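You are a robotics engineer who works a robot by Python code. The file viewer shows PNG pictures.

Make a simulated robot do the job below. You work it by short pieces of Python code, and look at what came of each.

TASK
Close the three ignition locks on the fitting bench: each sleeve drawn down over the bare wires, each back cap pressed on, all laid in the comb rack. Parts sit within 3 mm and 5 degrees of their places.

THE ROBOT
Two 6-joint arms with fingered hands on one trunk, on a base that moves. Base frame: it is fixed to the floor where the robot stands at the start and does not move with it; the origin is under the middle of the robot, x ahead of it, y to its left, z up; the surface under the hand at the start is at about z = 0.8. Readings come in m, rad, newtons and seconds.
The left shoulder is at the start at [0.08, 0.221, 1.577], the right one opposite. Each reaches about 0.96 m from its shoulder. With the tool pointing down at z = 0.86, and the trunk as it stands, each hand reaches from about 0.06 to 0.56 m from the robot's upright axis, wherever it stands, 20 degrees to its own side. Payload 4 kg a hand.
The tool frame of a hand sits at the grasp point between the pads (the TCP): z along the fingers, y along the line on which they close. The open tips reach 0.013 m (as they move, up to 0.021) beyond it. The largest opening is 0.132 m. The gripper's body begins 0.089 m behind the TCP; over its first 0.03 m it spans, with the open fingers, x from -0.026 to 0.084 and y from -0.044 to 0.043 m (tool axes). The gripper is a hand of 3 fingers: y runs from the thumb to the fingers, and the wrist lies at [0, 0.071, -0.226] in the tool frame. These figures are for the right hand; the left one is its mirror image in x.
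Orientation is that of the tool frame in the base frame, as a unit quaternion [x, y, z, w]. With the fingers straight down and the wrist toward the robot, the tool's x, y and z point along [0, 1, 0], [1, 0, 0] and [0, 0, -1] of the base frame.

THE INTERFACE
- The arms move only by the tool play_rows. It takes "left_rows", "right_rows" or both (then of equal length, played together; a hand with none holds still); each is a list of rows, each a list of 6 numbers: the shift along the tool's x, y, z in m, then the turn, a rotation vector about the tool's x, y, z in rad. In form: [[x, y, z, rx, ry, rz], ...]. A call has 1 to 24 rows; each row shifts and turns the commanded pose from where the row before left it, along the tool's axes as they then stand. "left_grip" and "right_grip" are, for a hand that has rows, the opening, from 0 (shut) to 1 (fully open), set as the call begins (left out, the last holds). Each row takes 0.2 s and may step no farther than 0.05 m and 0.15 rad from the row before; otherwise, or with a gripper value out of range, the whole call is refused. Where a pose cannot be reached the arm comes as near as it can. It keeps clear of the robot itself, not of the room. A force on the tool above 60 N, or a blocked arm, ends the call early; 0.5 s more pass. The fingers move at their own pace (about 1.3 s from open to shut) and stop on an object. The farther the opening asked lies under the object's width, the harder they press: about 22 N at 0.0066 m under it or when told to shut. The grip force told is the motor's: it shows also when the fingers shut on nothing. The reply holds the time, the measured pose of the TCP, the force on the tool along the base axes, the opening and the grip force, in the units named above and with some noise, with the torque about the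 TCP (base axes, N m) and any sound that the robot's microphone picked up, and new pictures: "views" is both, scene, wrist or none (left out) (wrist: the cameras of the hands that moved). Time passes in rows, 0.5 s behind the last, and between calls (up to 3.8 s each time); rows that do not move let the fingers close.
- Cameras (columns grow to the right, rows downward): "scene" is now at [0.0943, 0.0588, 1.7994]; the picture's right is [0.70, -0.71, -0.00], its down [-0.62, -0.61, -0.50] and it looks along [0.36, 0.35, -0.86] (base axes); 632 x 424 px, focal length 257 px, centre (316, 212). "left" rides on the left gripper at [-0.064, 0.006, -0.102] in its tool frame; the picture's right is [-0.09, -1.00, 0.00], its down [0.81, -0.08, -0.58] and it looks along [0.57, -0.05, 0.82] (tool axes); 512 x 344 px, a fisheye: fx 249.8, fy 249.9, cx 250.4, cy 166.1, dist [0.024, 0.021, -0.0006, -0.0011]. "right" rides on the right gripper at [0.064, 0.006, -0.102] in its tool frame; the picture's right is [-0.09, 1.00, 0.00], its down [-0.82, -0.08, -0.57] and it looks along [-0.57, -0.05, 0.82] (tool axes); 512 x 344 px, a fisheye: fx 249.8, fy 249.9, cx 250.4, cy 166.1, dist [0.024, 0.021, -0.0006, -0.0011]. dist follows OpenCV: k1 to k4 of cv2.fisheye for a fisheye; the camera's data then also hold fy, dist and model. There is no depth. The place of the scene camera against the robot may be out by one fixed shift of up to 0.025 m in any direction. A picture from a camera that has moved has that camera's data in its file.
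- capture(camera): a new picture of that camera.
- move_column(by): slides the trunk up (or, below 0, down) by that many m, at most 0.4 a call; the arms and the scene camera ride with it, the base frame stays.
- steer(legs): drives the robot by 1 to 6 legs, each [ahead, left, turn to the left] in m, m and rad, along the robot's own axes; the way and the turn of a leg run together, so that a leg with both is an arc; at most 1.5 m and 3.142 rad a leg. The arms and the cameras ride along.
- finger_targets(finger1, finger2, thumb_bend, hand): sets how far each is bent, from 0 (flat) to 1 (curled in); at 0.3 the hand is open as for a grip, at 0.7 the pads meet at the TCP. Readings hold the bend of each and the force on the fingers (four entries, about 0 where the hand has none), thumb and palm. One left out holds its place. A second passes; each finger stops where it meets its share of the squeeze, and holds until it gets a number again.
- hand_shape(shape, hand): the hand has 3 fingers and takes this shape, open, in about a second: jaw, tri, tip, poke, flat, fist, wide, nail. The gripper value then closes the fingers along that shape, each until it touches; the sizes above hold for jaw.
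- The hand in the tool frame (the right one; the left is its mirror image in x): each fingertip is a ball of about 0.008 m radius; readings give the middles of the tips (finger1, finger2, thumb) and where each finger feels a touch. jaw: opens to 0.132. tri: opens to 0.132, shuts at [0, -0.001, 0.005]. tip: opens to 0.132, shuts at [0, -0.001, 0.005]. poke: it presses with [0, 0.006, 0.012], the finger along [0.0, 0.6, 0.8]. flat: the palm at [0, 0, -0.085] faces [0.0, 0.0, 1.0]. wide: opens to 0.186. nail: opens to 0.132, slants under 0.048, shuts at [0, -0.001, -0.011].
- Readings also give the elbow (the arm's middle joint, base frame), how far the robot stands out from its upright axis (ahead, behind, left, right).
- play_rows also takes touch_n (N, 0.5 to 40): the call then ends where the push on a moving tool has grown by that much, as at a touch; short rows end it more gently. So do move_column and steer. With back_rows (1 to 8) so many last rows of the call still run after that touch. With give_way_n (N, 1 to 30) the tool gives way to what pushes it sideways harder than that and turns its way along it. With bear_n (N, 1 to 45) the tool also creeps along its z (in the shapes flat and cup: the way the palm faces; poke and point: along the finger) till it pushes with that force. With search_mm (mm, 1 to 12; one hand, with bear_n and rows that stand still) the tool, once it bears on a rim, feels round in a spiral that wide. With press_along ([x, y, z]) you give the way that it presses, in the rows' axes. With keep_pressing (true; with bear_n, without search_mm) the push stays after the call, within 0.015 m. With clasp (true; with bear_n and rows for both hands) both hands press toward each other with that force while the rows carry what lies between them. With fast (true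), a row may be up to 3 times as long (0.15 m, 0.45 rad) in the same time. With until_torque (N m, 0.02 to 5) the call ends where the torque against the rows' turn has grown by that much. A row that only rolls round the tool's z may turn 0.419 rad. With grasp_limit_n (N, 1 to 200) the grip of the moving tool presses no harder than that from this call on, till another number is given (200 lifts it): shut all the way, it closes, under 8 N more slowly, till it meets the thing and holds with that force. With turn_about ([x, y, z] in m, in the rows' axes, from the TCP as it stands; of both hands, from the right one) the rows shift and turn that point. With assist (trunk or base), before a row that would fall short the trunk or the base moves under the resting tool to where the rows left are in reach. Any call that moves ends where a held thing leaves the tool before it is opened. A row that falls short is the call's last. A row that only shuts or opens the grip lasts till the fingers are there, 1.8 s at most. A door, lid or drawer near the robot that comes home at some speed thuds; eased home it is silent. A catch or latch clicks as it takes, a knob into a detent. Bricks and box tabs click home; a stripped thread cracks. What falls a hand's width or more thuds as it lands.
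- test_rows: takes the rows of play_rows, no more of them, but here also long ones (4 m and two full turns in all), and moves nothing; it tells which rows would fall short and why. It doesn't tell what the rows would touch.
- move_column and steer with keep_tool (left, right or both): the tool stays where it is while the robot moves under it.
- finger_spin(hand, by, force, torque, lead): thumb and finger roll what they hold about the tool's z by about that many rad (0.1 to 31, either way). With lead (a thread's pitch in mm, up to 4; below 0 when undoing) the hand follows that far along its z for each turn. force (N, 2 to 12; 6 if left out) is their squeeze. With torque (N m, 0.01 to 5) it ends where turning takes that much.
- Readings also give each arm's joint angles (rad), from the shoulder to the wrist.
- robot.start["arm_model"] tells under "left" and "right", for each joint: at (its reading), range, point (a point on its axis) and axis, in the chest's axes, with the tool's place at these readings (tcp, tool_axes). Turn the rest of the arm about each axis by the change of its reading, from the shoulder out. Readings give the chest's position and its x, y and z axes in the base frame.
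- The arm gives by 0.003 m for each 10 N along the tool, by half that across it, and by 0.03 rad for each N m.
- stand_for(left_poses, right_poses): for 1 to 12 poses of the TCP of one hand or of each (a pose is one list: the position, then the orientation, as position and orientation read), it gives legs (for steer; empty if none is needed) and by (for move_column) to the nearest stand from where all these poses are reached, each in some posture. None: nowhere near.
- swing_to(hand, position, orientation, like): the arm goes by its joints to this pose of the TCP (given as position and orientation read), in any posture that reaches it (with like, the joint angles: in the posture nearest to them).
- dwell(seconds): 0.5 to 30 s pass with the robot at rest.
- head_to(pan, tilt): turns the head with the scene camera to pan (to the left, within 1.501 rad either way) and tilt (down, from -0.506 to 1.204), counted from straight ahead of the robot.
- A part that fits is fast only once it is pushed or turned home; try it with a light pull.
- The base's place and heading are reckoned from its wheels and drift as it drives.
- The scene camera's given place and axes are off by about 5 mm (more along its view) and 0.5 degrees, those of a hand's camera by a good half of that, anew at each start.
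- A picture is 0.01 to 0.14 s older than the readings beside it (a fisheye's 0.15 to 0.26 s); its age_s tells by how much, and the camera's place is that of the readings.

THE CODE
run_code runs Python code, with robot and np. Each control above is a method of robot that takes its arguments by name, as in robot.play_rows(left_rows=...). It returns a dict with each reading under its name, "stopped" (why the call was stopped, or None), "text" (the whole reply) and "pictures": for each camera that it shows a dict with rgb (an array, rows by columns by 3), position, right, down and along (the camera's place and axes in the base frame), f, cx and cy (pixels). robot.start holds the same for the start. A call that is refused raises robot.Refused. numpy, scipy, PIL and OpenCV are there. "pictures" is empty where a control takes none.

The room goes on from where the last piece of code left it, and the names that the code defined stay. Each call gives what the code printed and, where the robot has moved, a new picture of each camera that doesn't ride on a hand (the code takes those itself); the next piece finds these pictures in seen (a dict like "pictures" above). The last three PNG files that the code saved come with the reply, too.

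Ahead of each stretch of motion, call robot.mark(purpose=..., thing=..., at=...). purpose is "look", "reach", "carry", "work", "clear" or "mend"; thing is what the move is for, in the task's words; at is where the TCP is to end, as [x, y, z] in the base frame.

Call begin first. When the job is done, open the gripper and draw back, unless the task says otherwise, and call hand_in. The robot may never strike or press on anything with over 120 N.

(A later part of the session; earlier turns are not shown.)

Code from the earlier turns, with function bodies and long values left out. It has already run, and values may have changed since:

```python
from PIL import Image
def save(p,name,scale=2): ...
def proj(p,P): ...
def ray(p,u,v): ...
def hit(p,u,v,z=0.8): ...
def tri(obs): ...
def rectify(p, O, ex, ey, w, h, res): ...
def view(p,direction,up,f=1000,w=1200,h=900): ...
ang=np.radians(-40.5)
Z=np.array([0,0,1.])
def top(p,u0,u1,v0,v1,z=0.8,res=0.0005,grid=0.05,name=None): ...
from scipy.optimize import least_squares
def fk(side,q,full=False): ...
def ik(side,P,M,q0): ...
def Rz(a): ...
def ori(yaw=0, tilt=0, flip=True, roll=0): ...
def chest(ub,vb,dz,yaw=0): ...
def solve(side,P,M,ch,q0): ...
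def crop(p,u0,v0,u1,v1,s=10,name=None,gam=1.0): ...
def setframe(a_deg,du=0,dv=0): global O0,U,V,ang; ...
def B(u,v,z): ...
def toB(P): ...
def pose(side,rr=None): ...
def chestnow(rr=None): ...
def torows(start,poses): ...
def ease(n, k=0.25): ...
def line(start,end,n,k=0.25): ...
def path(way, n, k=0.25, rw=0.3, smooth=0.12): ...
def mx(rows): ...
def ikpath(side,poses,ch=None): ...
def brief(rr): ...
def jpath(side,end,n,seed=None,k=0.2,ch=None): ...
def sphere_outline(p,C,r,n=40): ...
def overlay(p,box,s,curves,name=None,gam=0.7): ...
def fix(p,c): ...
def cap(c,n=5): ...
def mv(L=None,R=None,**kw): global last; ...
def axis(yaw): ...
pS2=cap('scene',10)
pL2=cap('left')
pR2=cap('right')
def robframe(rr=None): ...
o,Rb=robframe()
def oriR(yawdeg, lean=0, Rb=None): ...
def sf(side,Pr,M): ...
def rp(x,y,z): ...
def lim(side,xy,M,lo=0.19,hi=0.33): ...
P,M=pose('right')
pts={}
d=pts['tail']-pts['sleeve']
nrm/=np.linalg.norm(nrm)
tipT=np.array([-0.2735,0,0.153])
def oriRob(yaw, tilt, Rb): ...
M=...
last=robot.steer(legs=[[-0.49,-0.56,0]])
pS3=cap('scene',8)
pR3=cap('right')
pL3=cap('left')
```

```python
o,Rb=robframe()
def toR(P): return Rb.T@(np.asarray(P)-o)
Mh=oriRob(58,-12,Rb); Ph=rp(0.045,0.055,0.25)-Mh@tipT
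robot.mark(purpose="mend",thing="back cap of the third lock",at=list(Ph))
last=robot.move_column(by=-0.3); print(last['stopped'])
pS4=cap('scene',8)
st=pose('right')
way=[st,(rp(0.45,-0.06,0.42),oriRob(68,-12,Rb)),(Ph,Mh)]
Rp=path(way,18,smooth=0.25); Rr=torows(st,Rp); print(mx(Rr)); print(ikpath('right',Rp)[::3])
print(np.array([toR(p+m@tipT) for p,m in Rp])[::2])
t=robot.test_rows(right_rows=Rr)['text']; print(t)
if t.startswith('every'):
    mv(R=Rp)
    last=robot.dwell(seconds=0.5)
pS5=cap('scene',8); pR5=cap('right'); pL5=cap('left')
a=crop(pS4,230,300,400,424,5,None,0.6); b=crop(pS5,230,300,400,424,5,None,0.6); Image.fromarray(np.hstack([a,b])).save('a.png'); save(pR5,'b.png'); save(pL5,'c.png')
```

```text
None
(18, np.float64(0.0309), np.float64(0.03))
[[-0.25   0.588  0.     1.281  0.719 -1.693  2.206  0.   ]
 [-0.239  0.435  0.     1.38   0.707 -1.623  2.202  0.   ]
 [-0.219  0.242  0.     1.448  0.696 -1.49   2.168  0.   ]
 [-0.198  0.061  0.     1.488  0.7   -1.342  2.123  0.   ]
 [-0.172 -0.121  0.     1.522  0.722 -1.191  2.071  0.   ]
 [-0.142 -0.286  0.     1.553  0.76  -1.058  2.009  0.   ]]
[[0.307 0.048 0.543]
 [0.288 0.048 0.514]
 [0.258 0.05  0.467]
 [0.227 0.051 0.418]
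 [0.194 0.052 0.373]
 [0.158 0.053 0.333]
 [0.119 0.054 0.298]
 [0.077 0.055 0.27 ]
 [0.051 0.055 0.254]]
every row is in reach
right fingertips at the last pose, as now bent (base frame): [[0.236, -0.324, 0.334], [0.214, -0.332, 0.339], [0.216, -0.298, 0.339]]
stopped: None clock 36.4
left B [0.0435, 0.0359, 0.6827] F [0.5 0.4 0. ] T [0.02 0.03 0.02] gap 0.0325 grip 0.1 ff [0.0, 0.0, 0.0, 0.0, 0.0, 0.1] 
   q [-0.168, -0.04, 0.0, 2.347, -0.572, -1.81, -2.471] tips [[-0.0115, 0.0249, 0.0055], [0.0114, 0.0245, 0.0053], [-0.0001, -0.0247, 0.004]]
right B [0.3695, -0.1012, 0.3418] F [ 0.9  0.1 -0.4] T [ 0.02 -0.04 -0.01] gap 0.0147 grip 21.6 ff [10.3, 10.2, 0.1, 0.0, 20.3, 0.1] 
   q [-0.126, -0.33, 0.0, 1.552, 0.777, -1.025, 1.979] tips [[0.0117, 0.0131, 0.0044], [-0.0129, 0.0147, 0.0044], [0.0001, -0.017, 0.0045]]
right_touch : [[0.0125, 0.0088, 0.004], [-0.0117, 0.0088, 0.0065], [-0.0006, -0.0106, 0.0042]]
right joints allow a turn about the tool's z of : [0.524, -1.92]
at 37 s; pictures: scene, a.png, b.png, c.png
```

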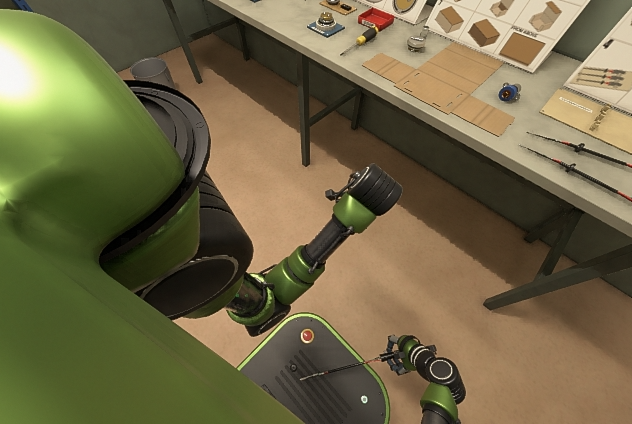

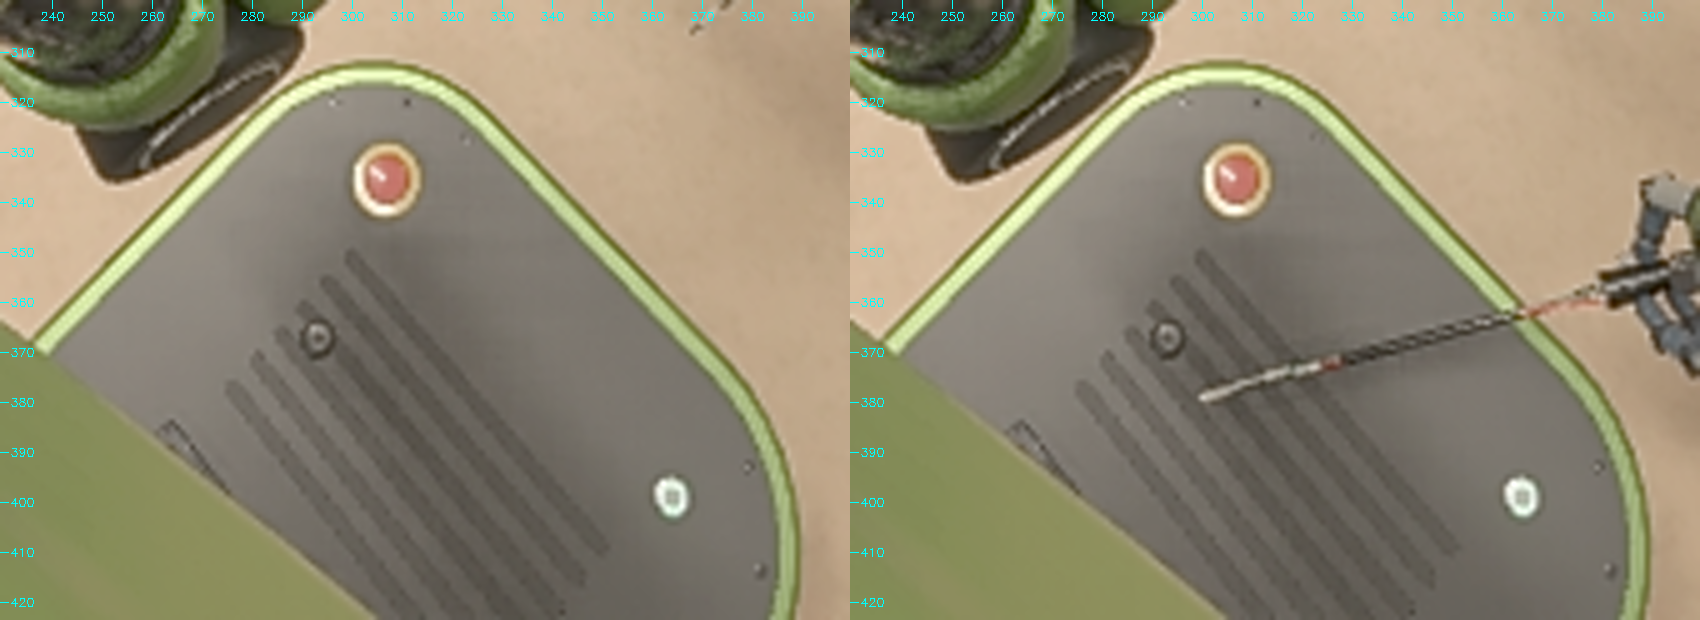

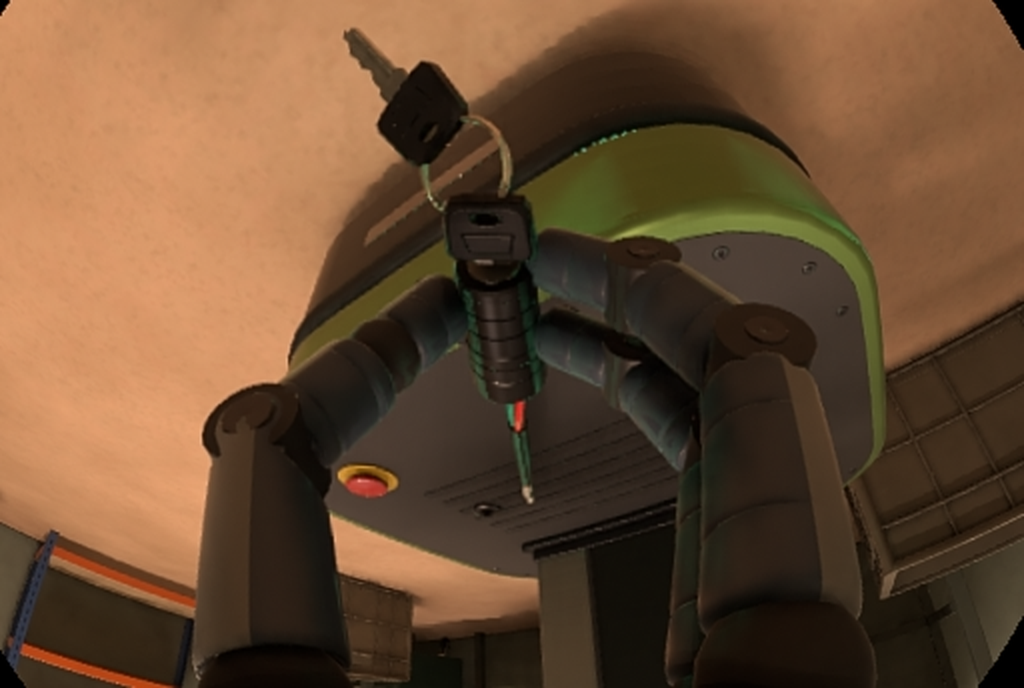

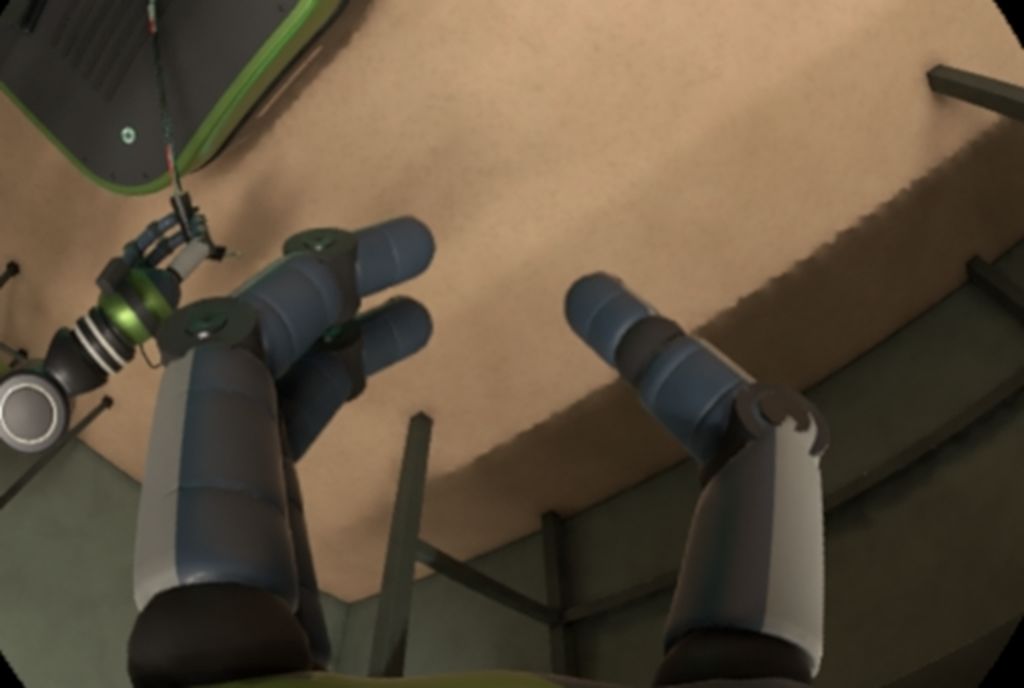

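```python
crop(pR5,160,195,310,290,9,'a.png',0.5)
def shiftS(p,off,Rb_): 
    p=dict(p); p['position']=p['position']+Rb_@off; return p
Rb3=Rz(0.876)
def res(off):
    e=[]
    for n,(u,v) in dict(tail=(368.5,306),sleeve=(429.5,252.5)).items(): e+=list(proj(shiftS(pS2,off,Rb3),pts[n])-[u,v])
    e+=list(proj(shiftS(pS2,off,Rb3),B(-0.298,0.558,0.801))-[408,289])
    e+=list(proj(shiftS(pS2,off,Rb3),B(-0.385,0.441,0.803))-[361.3,296])
    return np.r_[e,off[2]*50]
f=least_squares(res,np.zeros(3)); print(f.x,f.fun); offS=f.x
S5=shiftS(pS5,offS,Rb)
for n,o_ in dict(cap=[(S5,293,367),(pR5,243.2,254.6)],tip=[(S5,299.5,379.2),(pR5,264.8,250.5)],btn=[(S5,306.7,335.4),(pR5,183.5,239.5)],led=[(S5,363.8,398.9),(pL5,63.6,67.3)]).items():
    X,e=tri(o_); print(n,toR(X),e)
```

```text
[ 0.022 -0.007 -0.009] [-0.222 -0.129 -0.387  0.059  0.315 -0.28   0.346  0.383 -0.435]
cap [0.048 0.101 0.255] [array([-0. , -0.1]), array([ 0.1, -0. ])]
tip [0.04  0.06  0.256] [array([-0.1, -0.4]), array([ 0.7, -0. ])]
btn [0.151 0.139 0.255] [array([ 0. , -0.2]), array([0.4, 0. ])]
led [ 0.151 -0.13   0.259] [array([ 0.2, -0.1]), array([-0.1, -0.3])]
at 37 s; pictures: a.png
```

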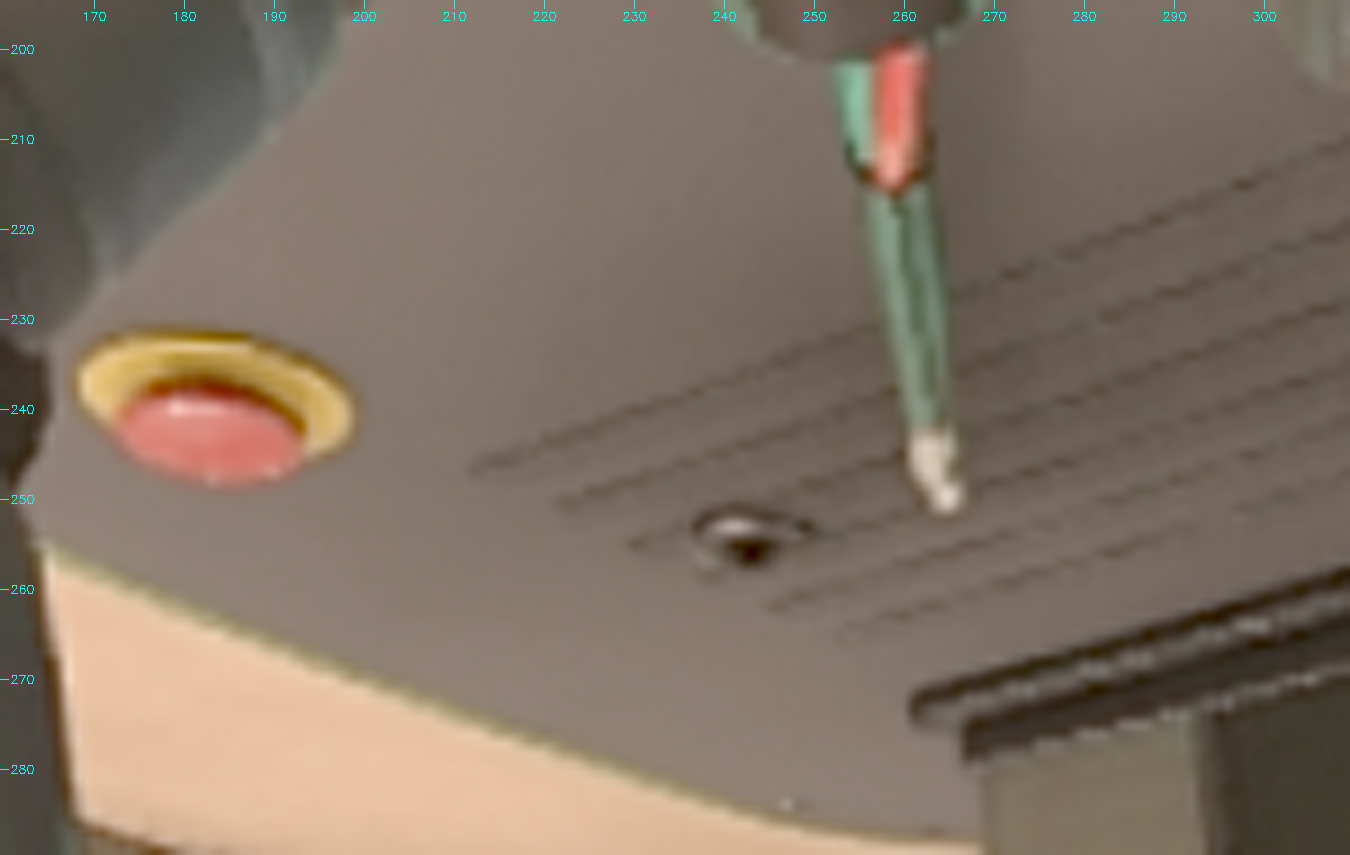

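```python
Ms=oriRob(68,-17,Rb); sd=np.array([0.34,0.94,0])
def tp(t,M=None):
    M=Ms if M is None else M
    return (rp(*t)-M@tipT,M)
t0_=np.array([0.022,0.075,0.251]); t1_=t0_+0.065*sd
st=pose('right')
Rp=path([st,tp(t0_),tp(t1_)],16,smooth=0.1); Rr=torows(st,Rp); print(mx(Rr)); print(ikpath('right',Rp+[tp(t0_+0.22*sd)])[[0,8,15,16]],toR(tp(t1_)[0]))
t=robot.test_rows(right_rows=Rr+torows(Rp[-1],[tp(t0_+0.22*sd)]))['text']; print(t)
if t.startswith('every'):
    robot.mark(purpose="mend",thing="back cap of the third lock",at=list(tp(t1_)[0]))
    mv(R=Rp)
pS5=cap('scene',8); pR5=cap('right')
crop(pS5,230,300,400,424,6,'b.png',0.6); crop(pR5,160,195,330,290,8,'a.png',0.5)
```

```text
(16, np.float64(0.0102), np.float64(0.029))
[[-0.134 -0.316  0.     1.535  0.777 -1.023  1.983  0.   ]
 [-0.345 -0.146  0.     1.299  0.838 -1.004  1.997  0.   ]
 [-0.483 -0.039  0.     1.19   0.837 -0.911  2.095  0.   ]
 [-0.719  0.407  0.     0.577  0.952 -0.646  2.095  0.   ]] [0.328 0.021 0.317]
every row is in reach
right fingertips at the last pose, as now bent (base frame): [[0.082, -0.083, 0.311], [0.062, -0.094, 0.317], [0.058, -0.061, 0.314]]
stopped: None clock 40.5
left B [0.0433, 0.0359, 0.6827] F [-0.7 -0.1  0.3] T [ 0.    0.   -0.01] gap 0.0325 grip 0.1 ff [0.1, 0.0, 0.0, 0.0, 0.0, 0.0] 
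   q [-0.169, -0.04, 0.0, 2.349, -0.572, -1.81, -2.471] tips [[-0.0115, 0.0249, 0.0055], [0.0114, 0.0245, 0.0053], [-0.0001, -0.0247, 0.004]]
right B [0.2445, -0.0715, 0.3181] F [0.1 0.1 0.2] T [ 0.01 -0.04  0.03] gap 0.0151 grip 22.1 ff [10.0, 10.5, 0.0, 0.0, 20.3, 0.0] 
   q [-0.485, -0.054, 0.0, 1.211, 0.84, -0.909, 2.094] tips [[0.0117, 0.0131, 0.0044], [-0.0129, 0.0147, 0.0044], [-0.0003, -0.0158, 0.0042]]
right_touch : [[0.0134, 0.009, 0.0048], [-0.0113, 0.0088, 0.0069], [0.0004, -0.0109, 0.0041]]
right joints allow a turn about the tool's z of : [0.524, -5.585]
at 40 s; pictures: scene, b.png, a.png
```

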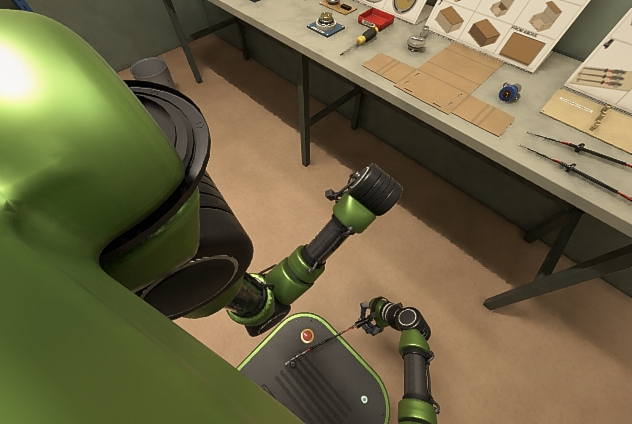

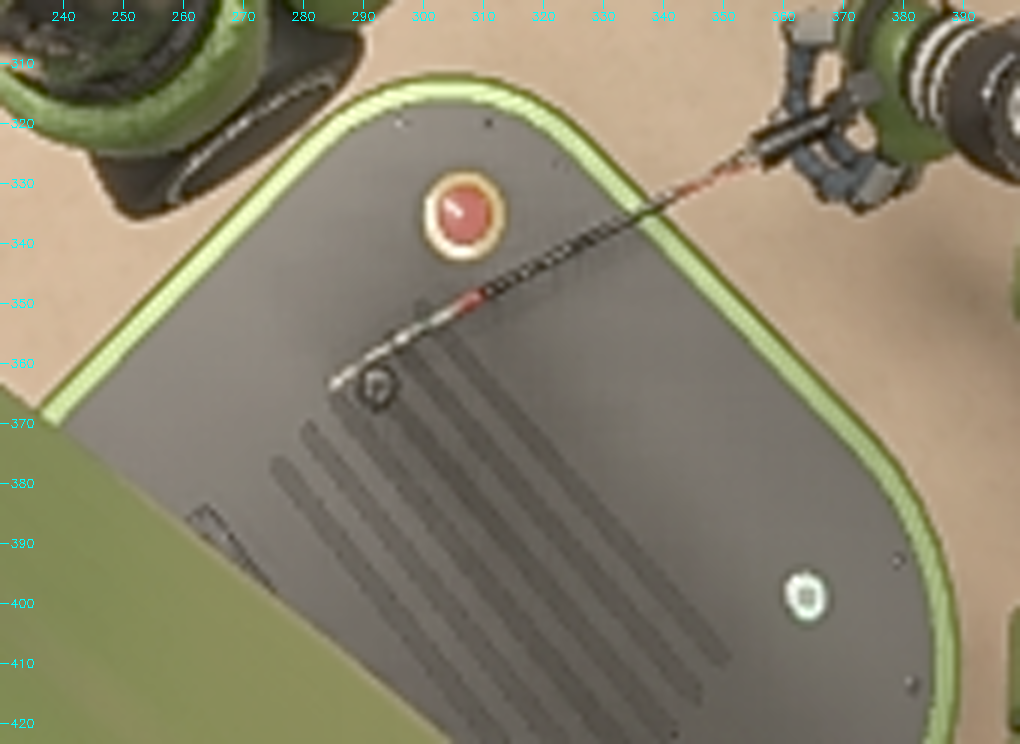

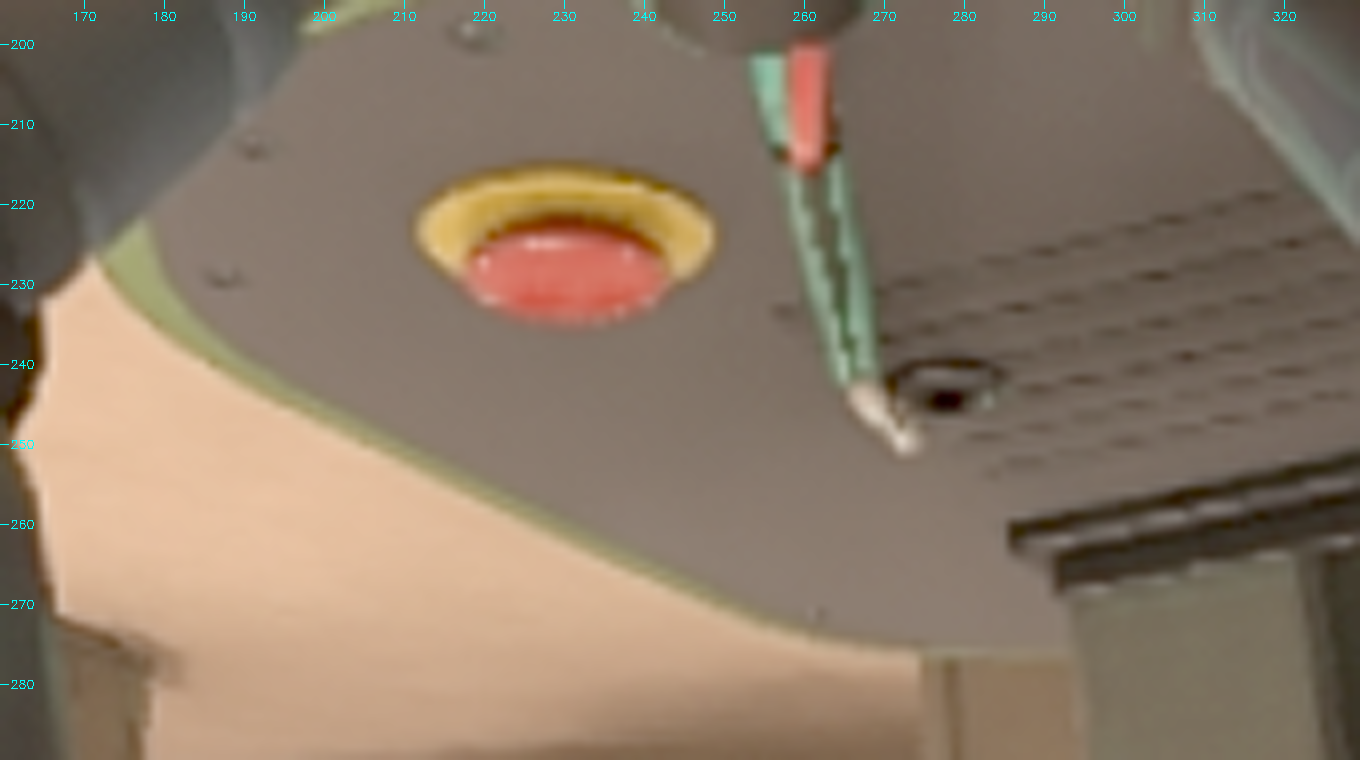

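```python
S5=shiftS(pS5,offS,Rb)
for n,o_ in dict(cap=[(S5,292.3,364),(pR5,277.5,243)],tip=[(S5,284.7,363.8),(pR5,273,250)]).items():
    X,e=tri(o_); print(n,toR(X),e)
st=pose('right')
W=[st,(rp(0.302,0.04,0.272),oriRob(71,-21,Rb)),(rp(0.315,0.04,0.272),oriRob(88,-21,Rb)),(rp(0.315,-0.01,0.272),oriRob(98,-21,Rb))]
Rp=path(W[:2],7)+path(W[1:],17,rw=0.35); Rr=torows(st,Rp); print(mx(Rr))
far=(rp(0.315,-0.27,0.272),oriRob(100,-21,Rb))
print(ikpath('right',Rp+[far])[[0,6,15,23,24]])
t=robot.test_rows(right_rows=Rr)['text']; print(t)
if t.startswith('every'):
    robot.mark(purpose="mend",thing="back cap of the third lock",at=list(W[-1][0]))
    mv(R=Rp)
pS5=cap('scene',8); pR5=cap('right')
crop(pS5,230,300,400,424,6,'b.png',0.6); crop(pR5,180,195,350,290,8,'a.png',0.5)
```

```text
cap [0.053 0.111 0.256] [array([-0.2, -0.4]), array([ 0.9, -0.1])]
tip [0.034 0.128 0.26 ] [array([0. , 0.1]), array([-0.1,  0. ])]
(24, np.float64(0.0097), np.float64(0.034))
[[-0.484 -0.039  0.     1.179  0.852 -0.907  2.077  0.   ]
 [-0.537  0.071  0.     0.881  1.    -0.837  1.916  0.   ]
 [-0.528  0.198  0.     0.708  0.963 -0.987  1.722  0.   ]
 [-0.428  0.2    0.     0.706  0.848 -1.184  1.546  0.   ]
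 [ 0.32   0.15   0.     0.777  0.451 -1.58   1.062  0.   ]]
every row is in reach
right fingertips at the last pose, as now bent (base frame): [[0.176, -0.239, 0.264], [0.163, -0.258, 0.271], [0.144, -0.232, 0.268]]
stopped: None clock 45.7
left B [0.0433, 0.0359, 0.6827] F [-1.2 -0.3 -0.6] T [-0.04 -0.    0.02] gap 0.0325 grip 0.2 ff [0.1, 0.1, 0.1, 0.1, 0.0, 0.0] 
   q [-0.169, -0.035, 0.0, 2.354, -0.574, -1.819, -2.477] tips [[-0.0115, 0.0249, 0.0055], [0.0114, 0.0245, 0.0053], [-0.0001, -0.0247, 0.004]]
right B [0.2747, -0.0836, 0.2712] F [-0.3 -0.5  0.5] T [-0.   -0.01  0.01] gap 0.0151 grip 21.5 ff [10.4, 10.5, 0.0, 0.0, 20.2, 0.1] 
   q [-0.433, 0.175, 0.0, 0.757, 0.841, -1.194, 1.573] tips [[0.0117, 0.0131, 0.0044], [-0.0129, 0.0147, 0.0044], [-0.0003, -0.0158, 0.0042]]
right_touch : [[0.0133, 0.0101, 0.0037], [-0.0123, 0.0102, 0.0066], [-0.001, -0.0087, 0.0047]]
right joints allow a turn about the tool's z of : [1.047, -0.349]
at 46 s; pictures: scene, b.png, a.png
```

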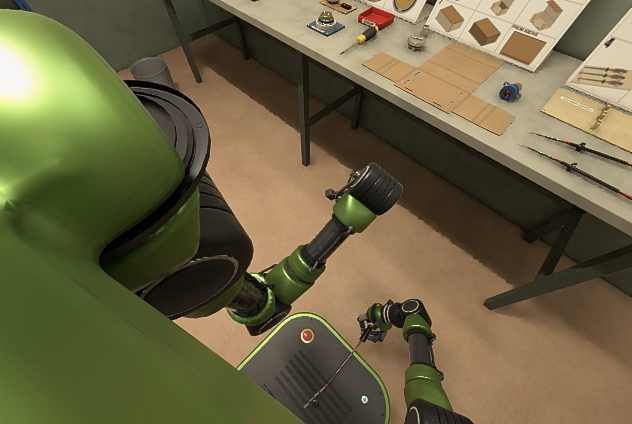

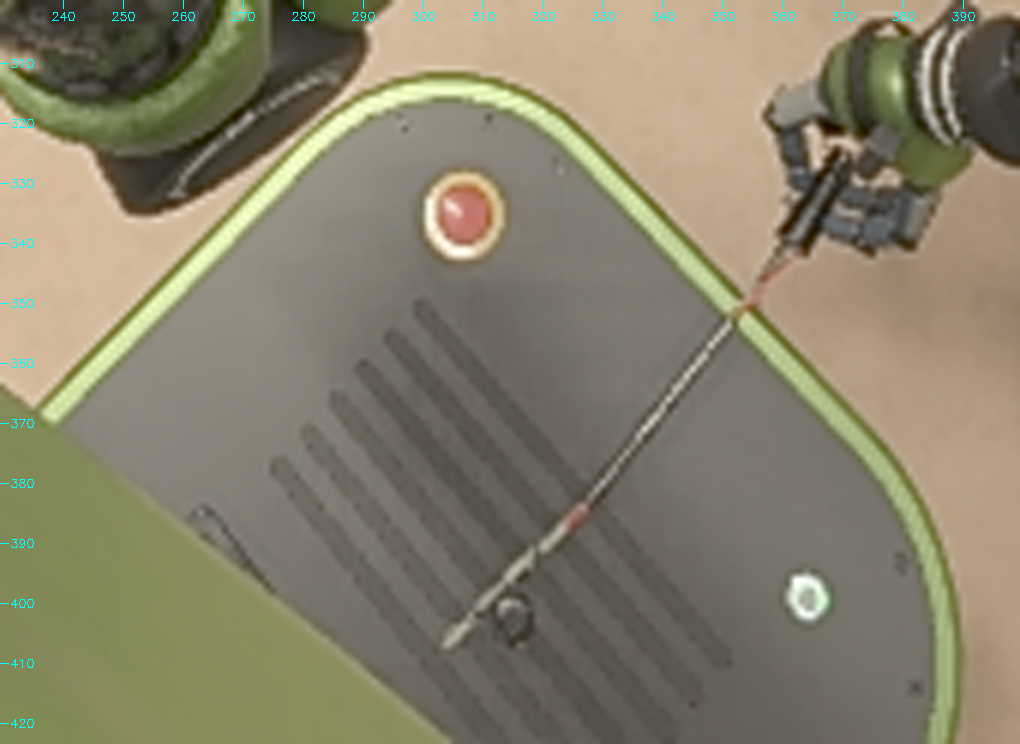

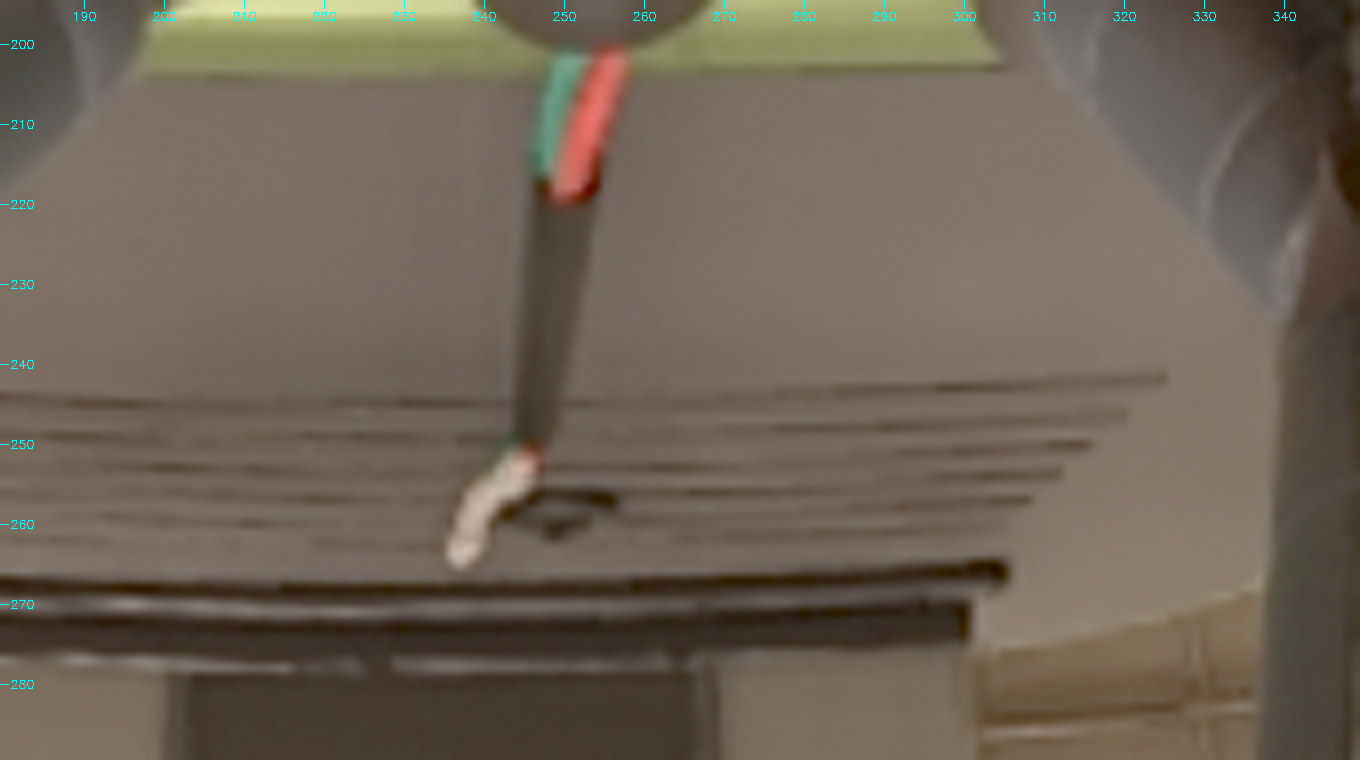

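```python
S5=shiftS(pS5,offS,Rb)
for n,o_ in dict(cap=[(S5,315,403),(pR5,249.5,258.5)],tip=[(S5,303.5,407.5),(pR5,237.3,264)]).items():
    X,e=tri(o_); print(n,toR(X),e)
def broom(c,yaw,z=0.272,Lc=0.262):
    a=np.array([np.sin(np.radians(yaw)),-np.cos(np.radians(yaw))])
    return (rp(c[0]+Lc*a[0],c[1]+Lc*a[1],z),oriRob(yaw,-21,Rb))
st=pose('right'); 
# free-lead aim point runs about 25 mm ahead of the cap
W=[st,broom((0.056,-0.075),110),broom((0.085,-0.15),118),broom((0.115,-0.21),120)]
print([toR(w[0]) for w in W])
Rp=path(W,20,rw=0.2); Rr=torows(st,Rp); print(mx(Rr))
print(ikpath('right',Rp)[[0,6,12,19]])
t=robot.test_rows(right_rows=Rr)['text']; print(t)
if t.startswith('every'):
    robot.mark(purpose="mend",thing="back cap of the third lock",at=list(W[-1][0]))
    mv(R=Rp)
pS5=cap('scene',8); pR5=cap('right')
crop(pS5,280,300,450,424,6,'b.png',0.6); crop(pR5,180,195,350,290,8,'a.png',0.5)
```

```text
cap [ 0.031 -0.023  0.256] [array([-0.2, -0.2]), array([ 0.5, -0. ])]
tip [-0.004 -0.005  0.257] [array([-0.2, -0.3]), array([0.6, 0. ])]
[array([ 0.316, -0.01 ,  0.271]), array([0.302, 0.015, 0.272]), array([ 0.316, -0.027,  0.272]), array([ 0.342, -0.079,  0.272])]
(20, np.float64(0.0088), np.float64(0.043))
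[[-0.439  0.2    0.     0.718  0.841 -1.191  1.561  0.   ]
 [-0.52   0.262  0.     0.626  0.801 -1.242  1.463  0.   ]
 [-0.425  0.285  0.     0.59   0.691 -1.357  1.315  0.   ]
 [-0.312  0.315  0.     0.542  0.618 -1.408  1.216  0.   ]]
every row is in reach
right fingertips at the last pose, as now bent (base frame): [[0.244, -0.258, 0.264], [0.24, -0.28, 0.272], [0.213, -0.263, 0.269]]
stopped: None clock 50.1
left B [0.0433, 0.0358, 0.6827] F [-0.6  0.1  0.5] T [-0.01 -0.02  0.02] gap 0.0325 grip 0.1 ff [0.0, 0.0, 0.0, 0.0, 0.0, 0.0] 
   q [-0.169, -0.035, 0.0, 2.354, -0.574, -1.819, -2.477] tips [[-0.0115, 0.0249, 0.0055], [0.0114, 0.0245, 0.0053], [-0.0001, -0.0247, 0.004]]
right B [0.3441, -0.0614, 0.2729] F [ 0.1 -0.2 -1.1] T [0.04 0.02 0.  ] gap 0.016 grip 22.1 ff [11.9, 10.4, 0.0, 0.0, 21.5, 0.0] 
   q [-0.307, 0.267, 0.0, 0.625, 0.625, -1.426, 1.243] tips [[0.0126, 0.0151, 0.0053], [-0.0115, 0.0146, 0.005], [-0.0007, -0.0154, 0.0026]]
right_touch : [[0.0132, 0.0094, 0.0039], [-0.0115, 0.0105, 0.0067], [0.0004, -0.0103, 0.0035]]
right joints allow a turn about the tool's z of : [1.396, -0.175]
at 50 s; pictures: scene, b.png, a.png
```

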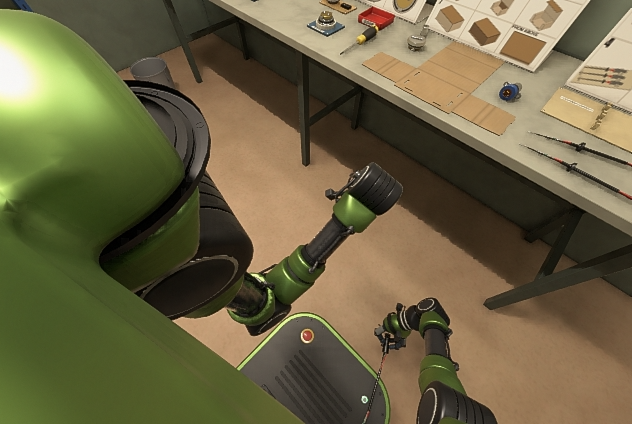

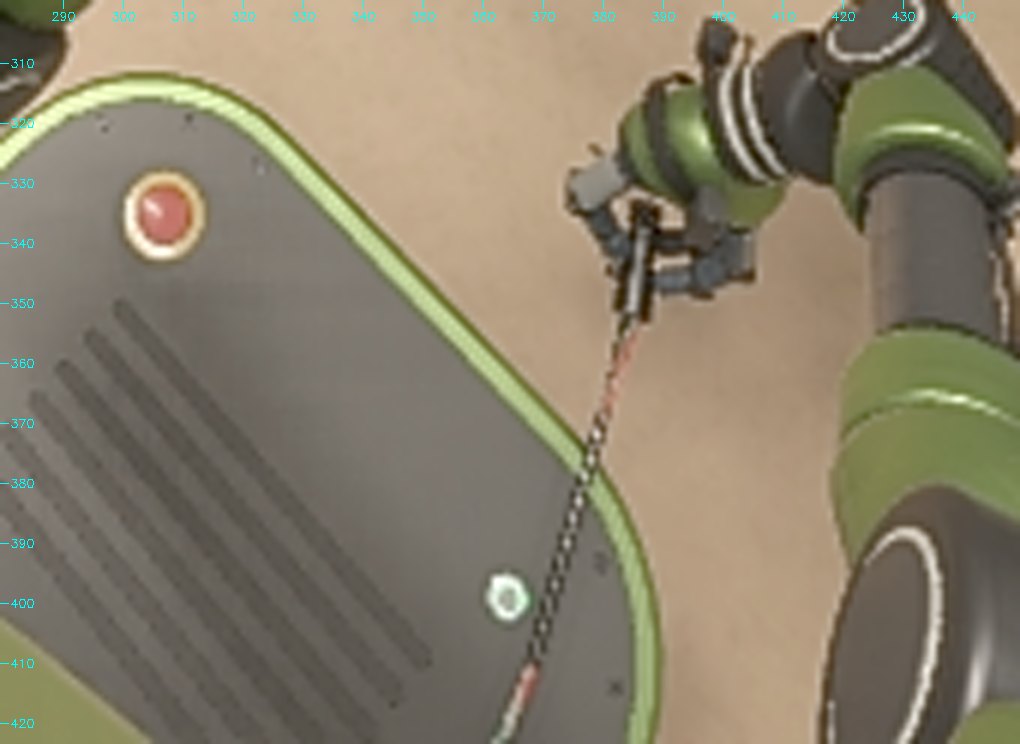

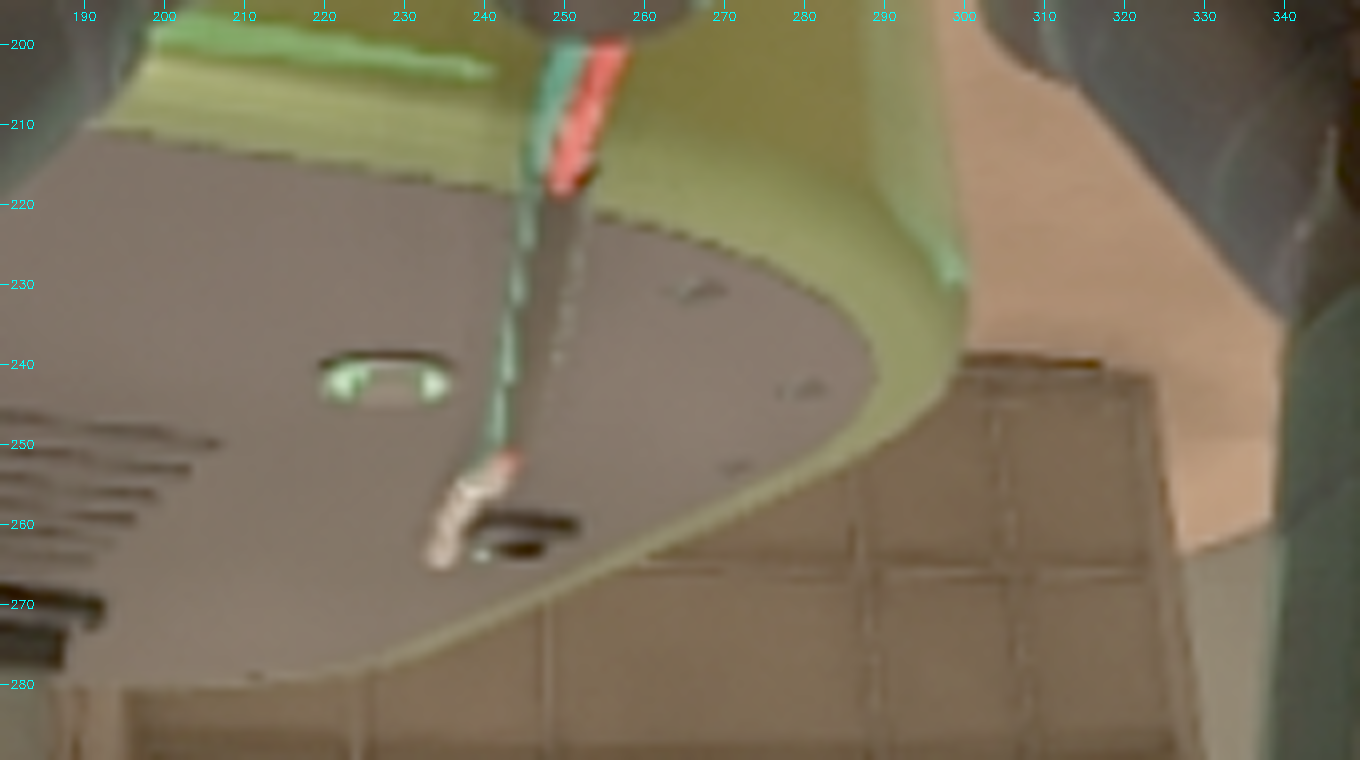

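```python
print(toR(hit(pR5,245,260.8,0.256)),toR(hit(pR5,234.5,264,0.257)),toR(hit(pR5,265,262.5,0.254)))
st=pose('right')
W=[st,broom((0.105,-0.245),121),broom((0.12,-0.30),121)]
print([toR(w[0]) for w in W])
Rp=path(W,12,rw=0.2); Rr=torows(st,Rp); print(mx(Rr))
t=robot.test_rows(right_rows=Rr)['text']; print(t)
if t.startswith('every'):
    robot.mark(purpose="mend",thing="back cap of the third lock",at=list(W[-1][0]))
    mv(R=Rp)
pS5=cap('scene',8); pR5=cap('right'); pL5=cap('left')
save(pR5,'b.png'); crop(pR5,180,150,350,290,8,'a.png',0.5); save(pL5,'c.png')
```

```text
[ 0.067 -0.189  0.256] [ 0.043 -0.18   0.257] [ 0.055 -0.23   0.254]
[array([ 0.34 , -0.079,  0.273]), array([ 0.33 , -0.11 ,  0.272]), array([ 0.345, -0.165,  0.272])]
(12, np.float64(0.0091), np.float64(0.01))
every row is in reach
right fingertips at the last pose, as now bent (base frame): [[0.313, -0.312, 0.262], [0.309, -0.334, 0.271], [0.282, -0.317, 0.269]]
stopped: None clock 52.9
left B [0.0435, 0.0358, 0.6828] F [ 0.1 -0.  -0.1] T [-0.01  0.    0.04] gap 0.0325 grip 0.0 ff [0.0, 0.0, 0.0, 0.1, 0.1, 0.0] 
   q [-0.169, -0.035, 0.0, 2.354, -0.574, -1.819, -2.477] tips [[-0.0115, 0.0249, 0.0055], [0.0114, 0.0245, 0.0053], [-0.0001, -0.0247, 0.004]]
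right B [0.4323, -0.0592, 0.2715] F [ 0.4  0.  -0.2] T [0.04 0.02 0.01] gap 0.016 grip 22.3 ff [11.6, 10.2, 0.0, 0.0, 21.1, 0.1] 
   q [-0.089, 0.229, 0.0, 0.677, 0.476, -1.545, 1.084] tips [[0.0119, 0.0149, 0.004], [-0.0115, 0.0146, 0.005], [-0.0007, -0.0154, 0.0026]]
right_touch : [[0.013, 0.0095, 0.004], [-0.0124, 0.0101, 0.0075], [0.0003, -0.0087, 0.0038]]
right joints allow a turn about the tool's z of : [1.745, -0.349]
heard : thud
at 53 s; pictures: scene, b.png, a.png, c.png
```

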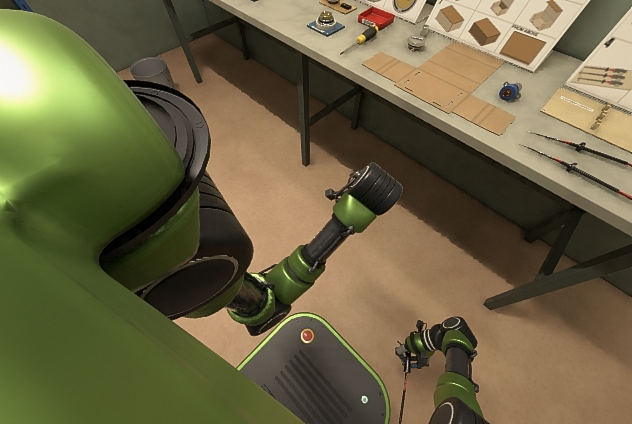

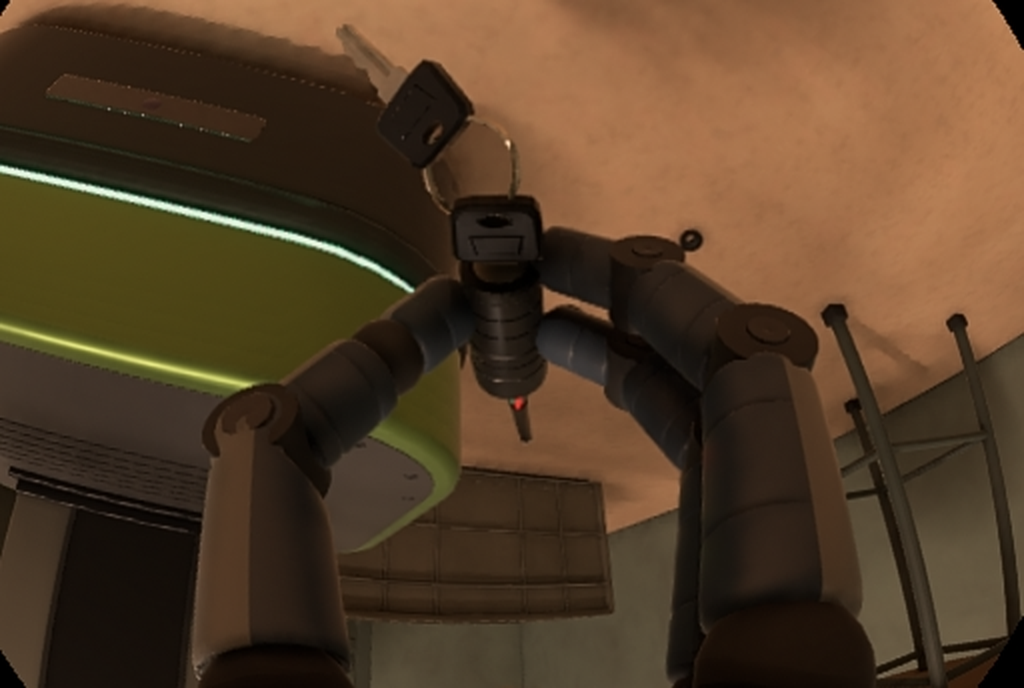

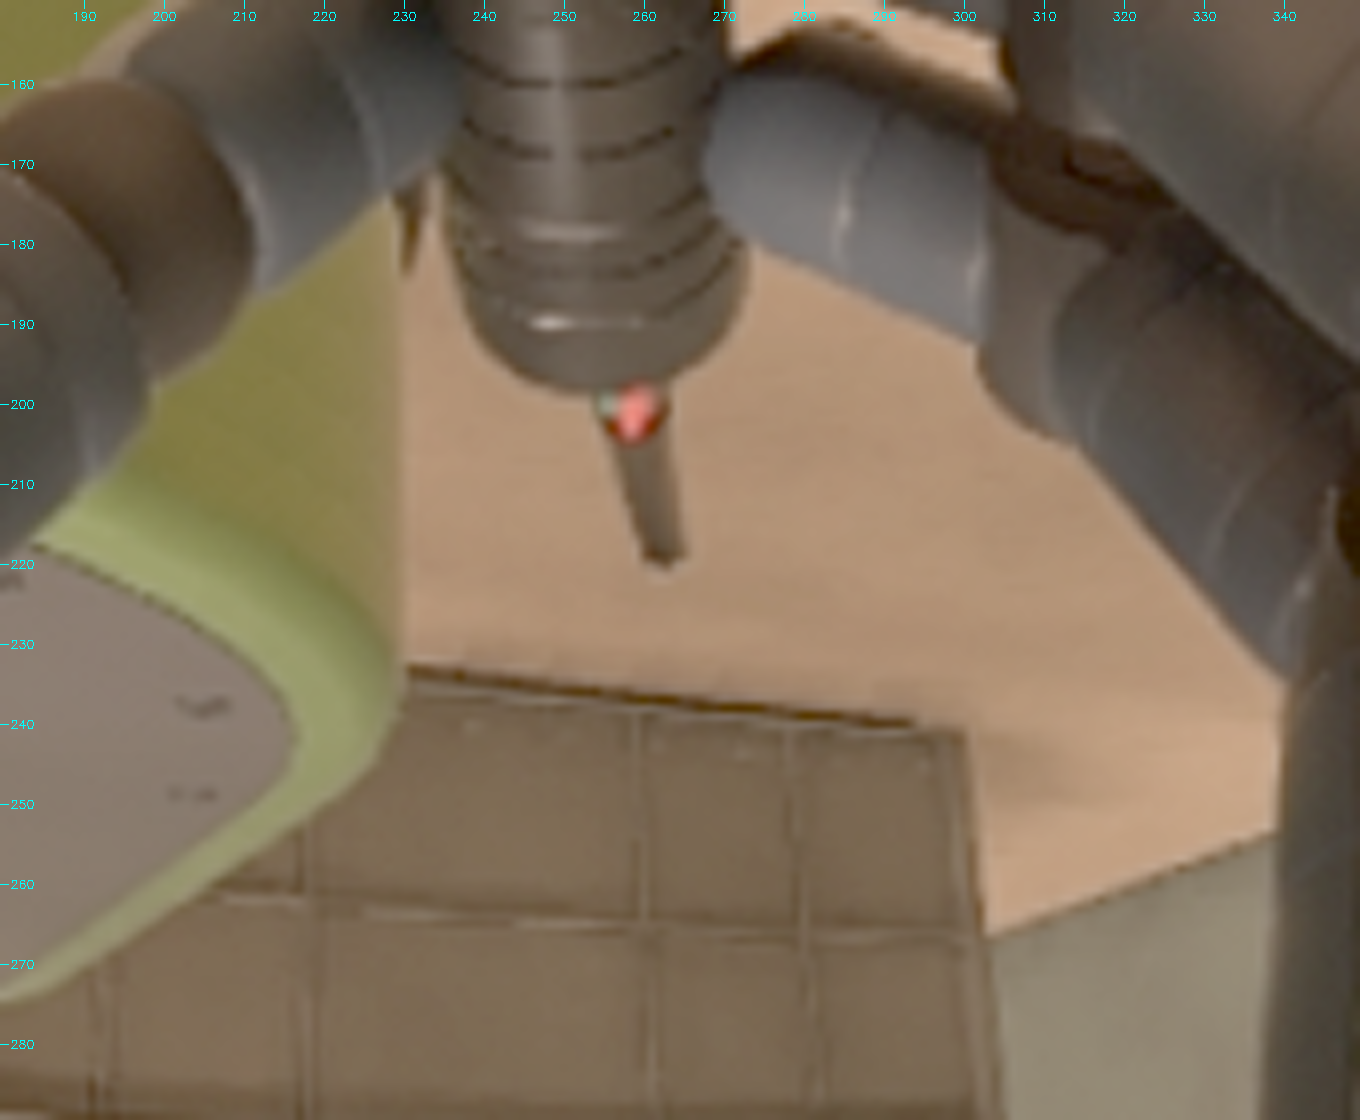

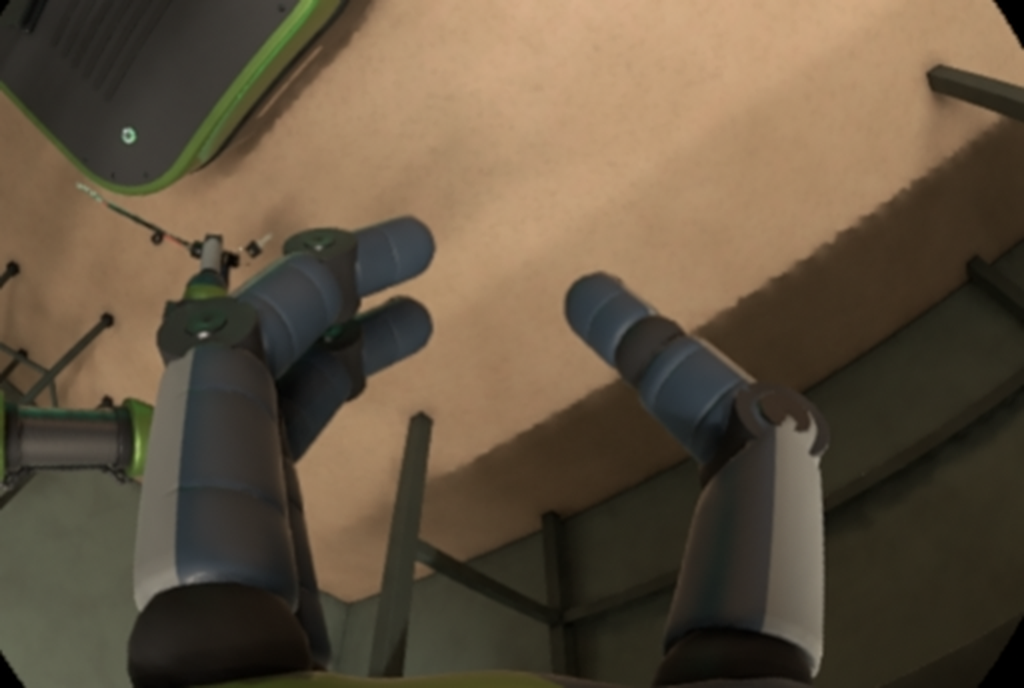

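```python
X,e=tri([(pR5,346,120),(pL5,78.5,118.7)]); print(toR(X),e,toR(hit(pR5,346,120,0.012)))
last=robot.dwell(seconds=1.5); print(last.get('heard'))
pR6=cap('right'); pL6=cap('left')
save(pR6,'b.png'); save(pL6,'c.png')
```

```text
[ 0.196 -0.479 -0.02 ] [array([-0.5, -0.3]), array([-0.2,  0.3])] [ 0.217 -0.448  0.012]
None
at 55 s; pictures: scene, b.png, c.png
```

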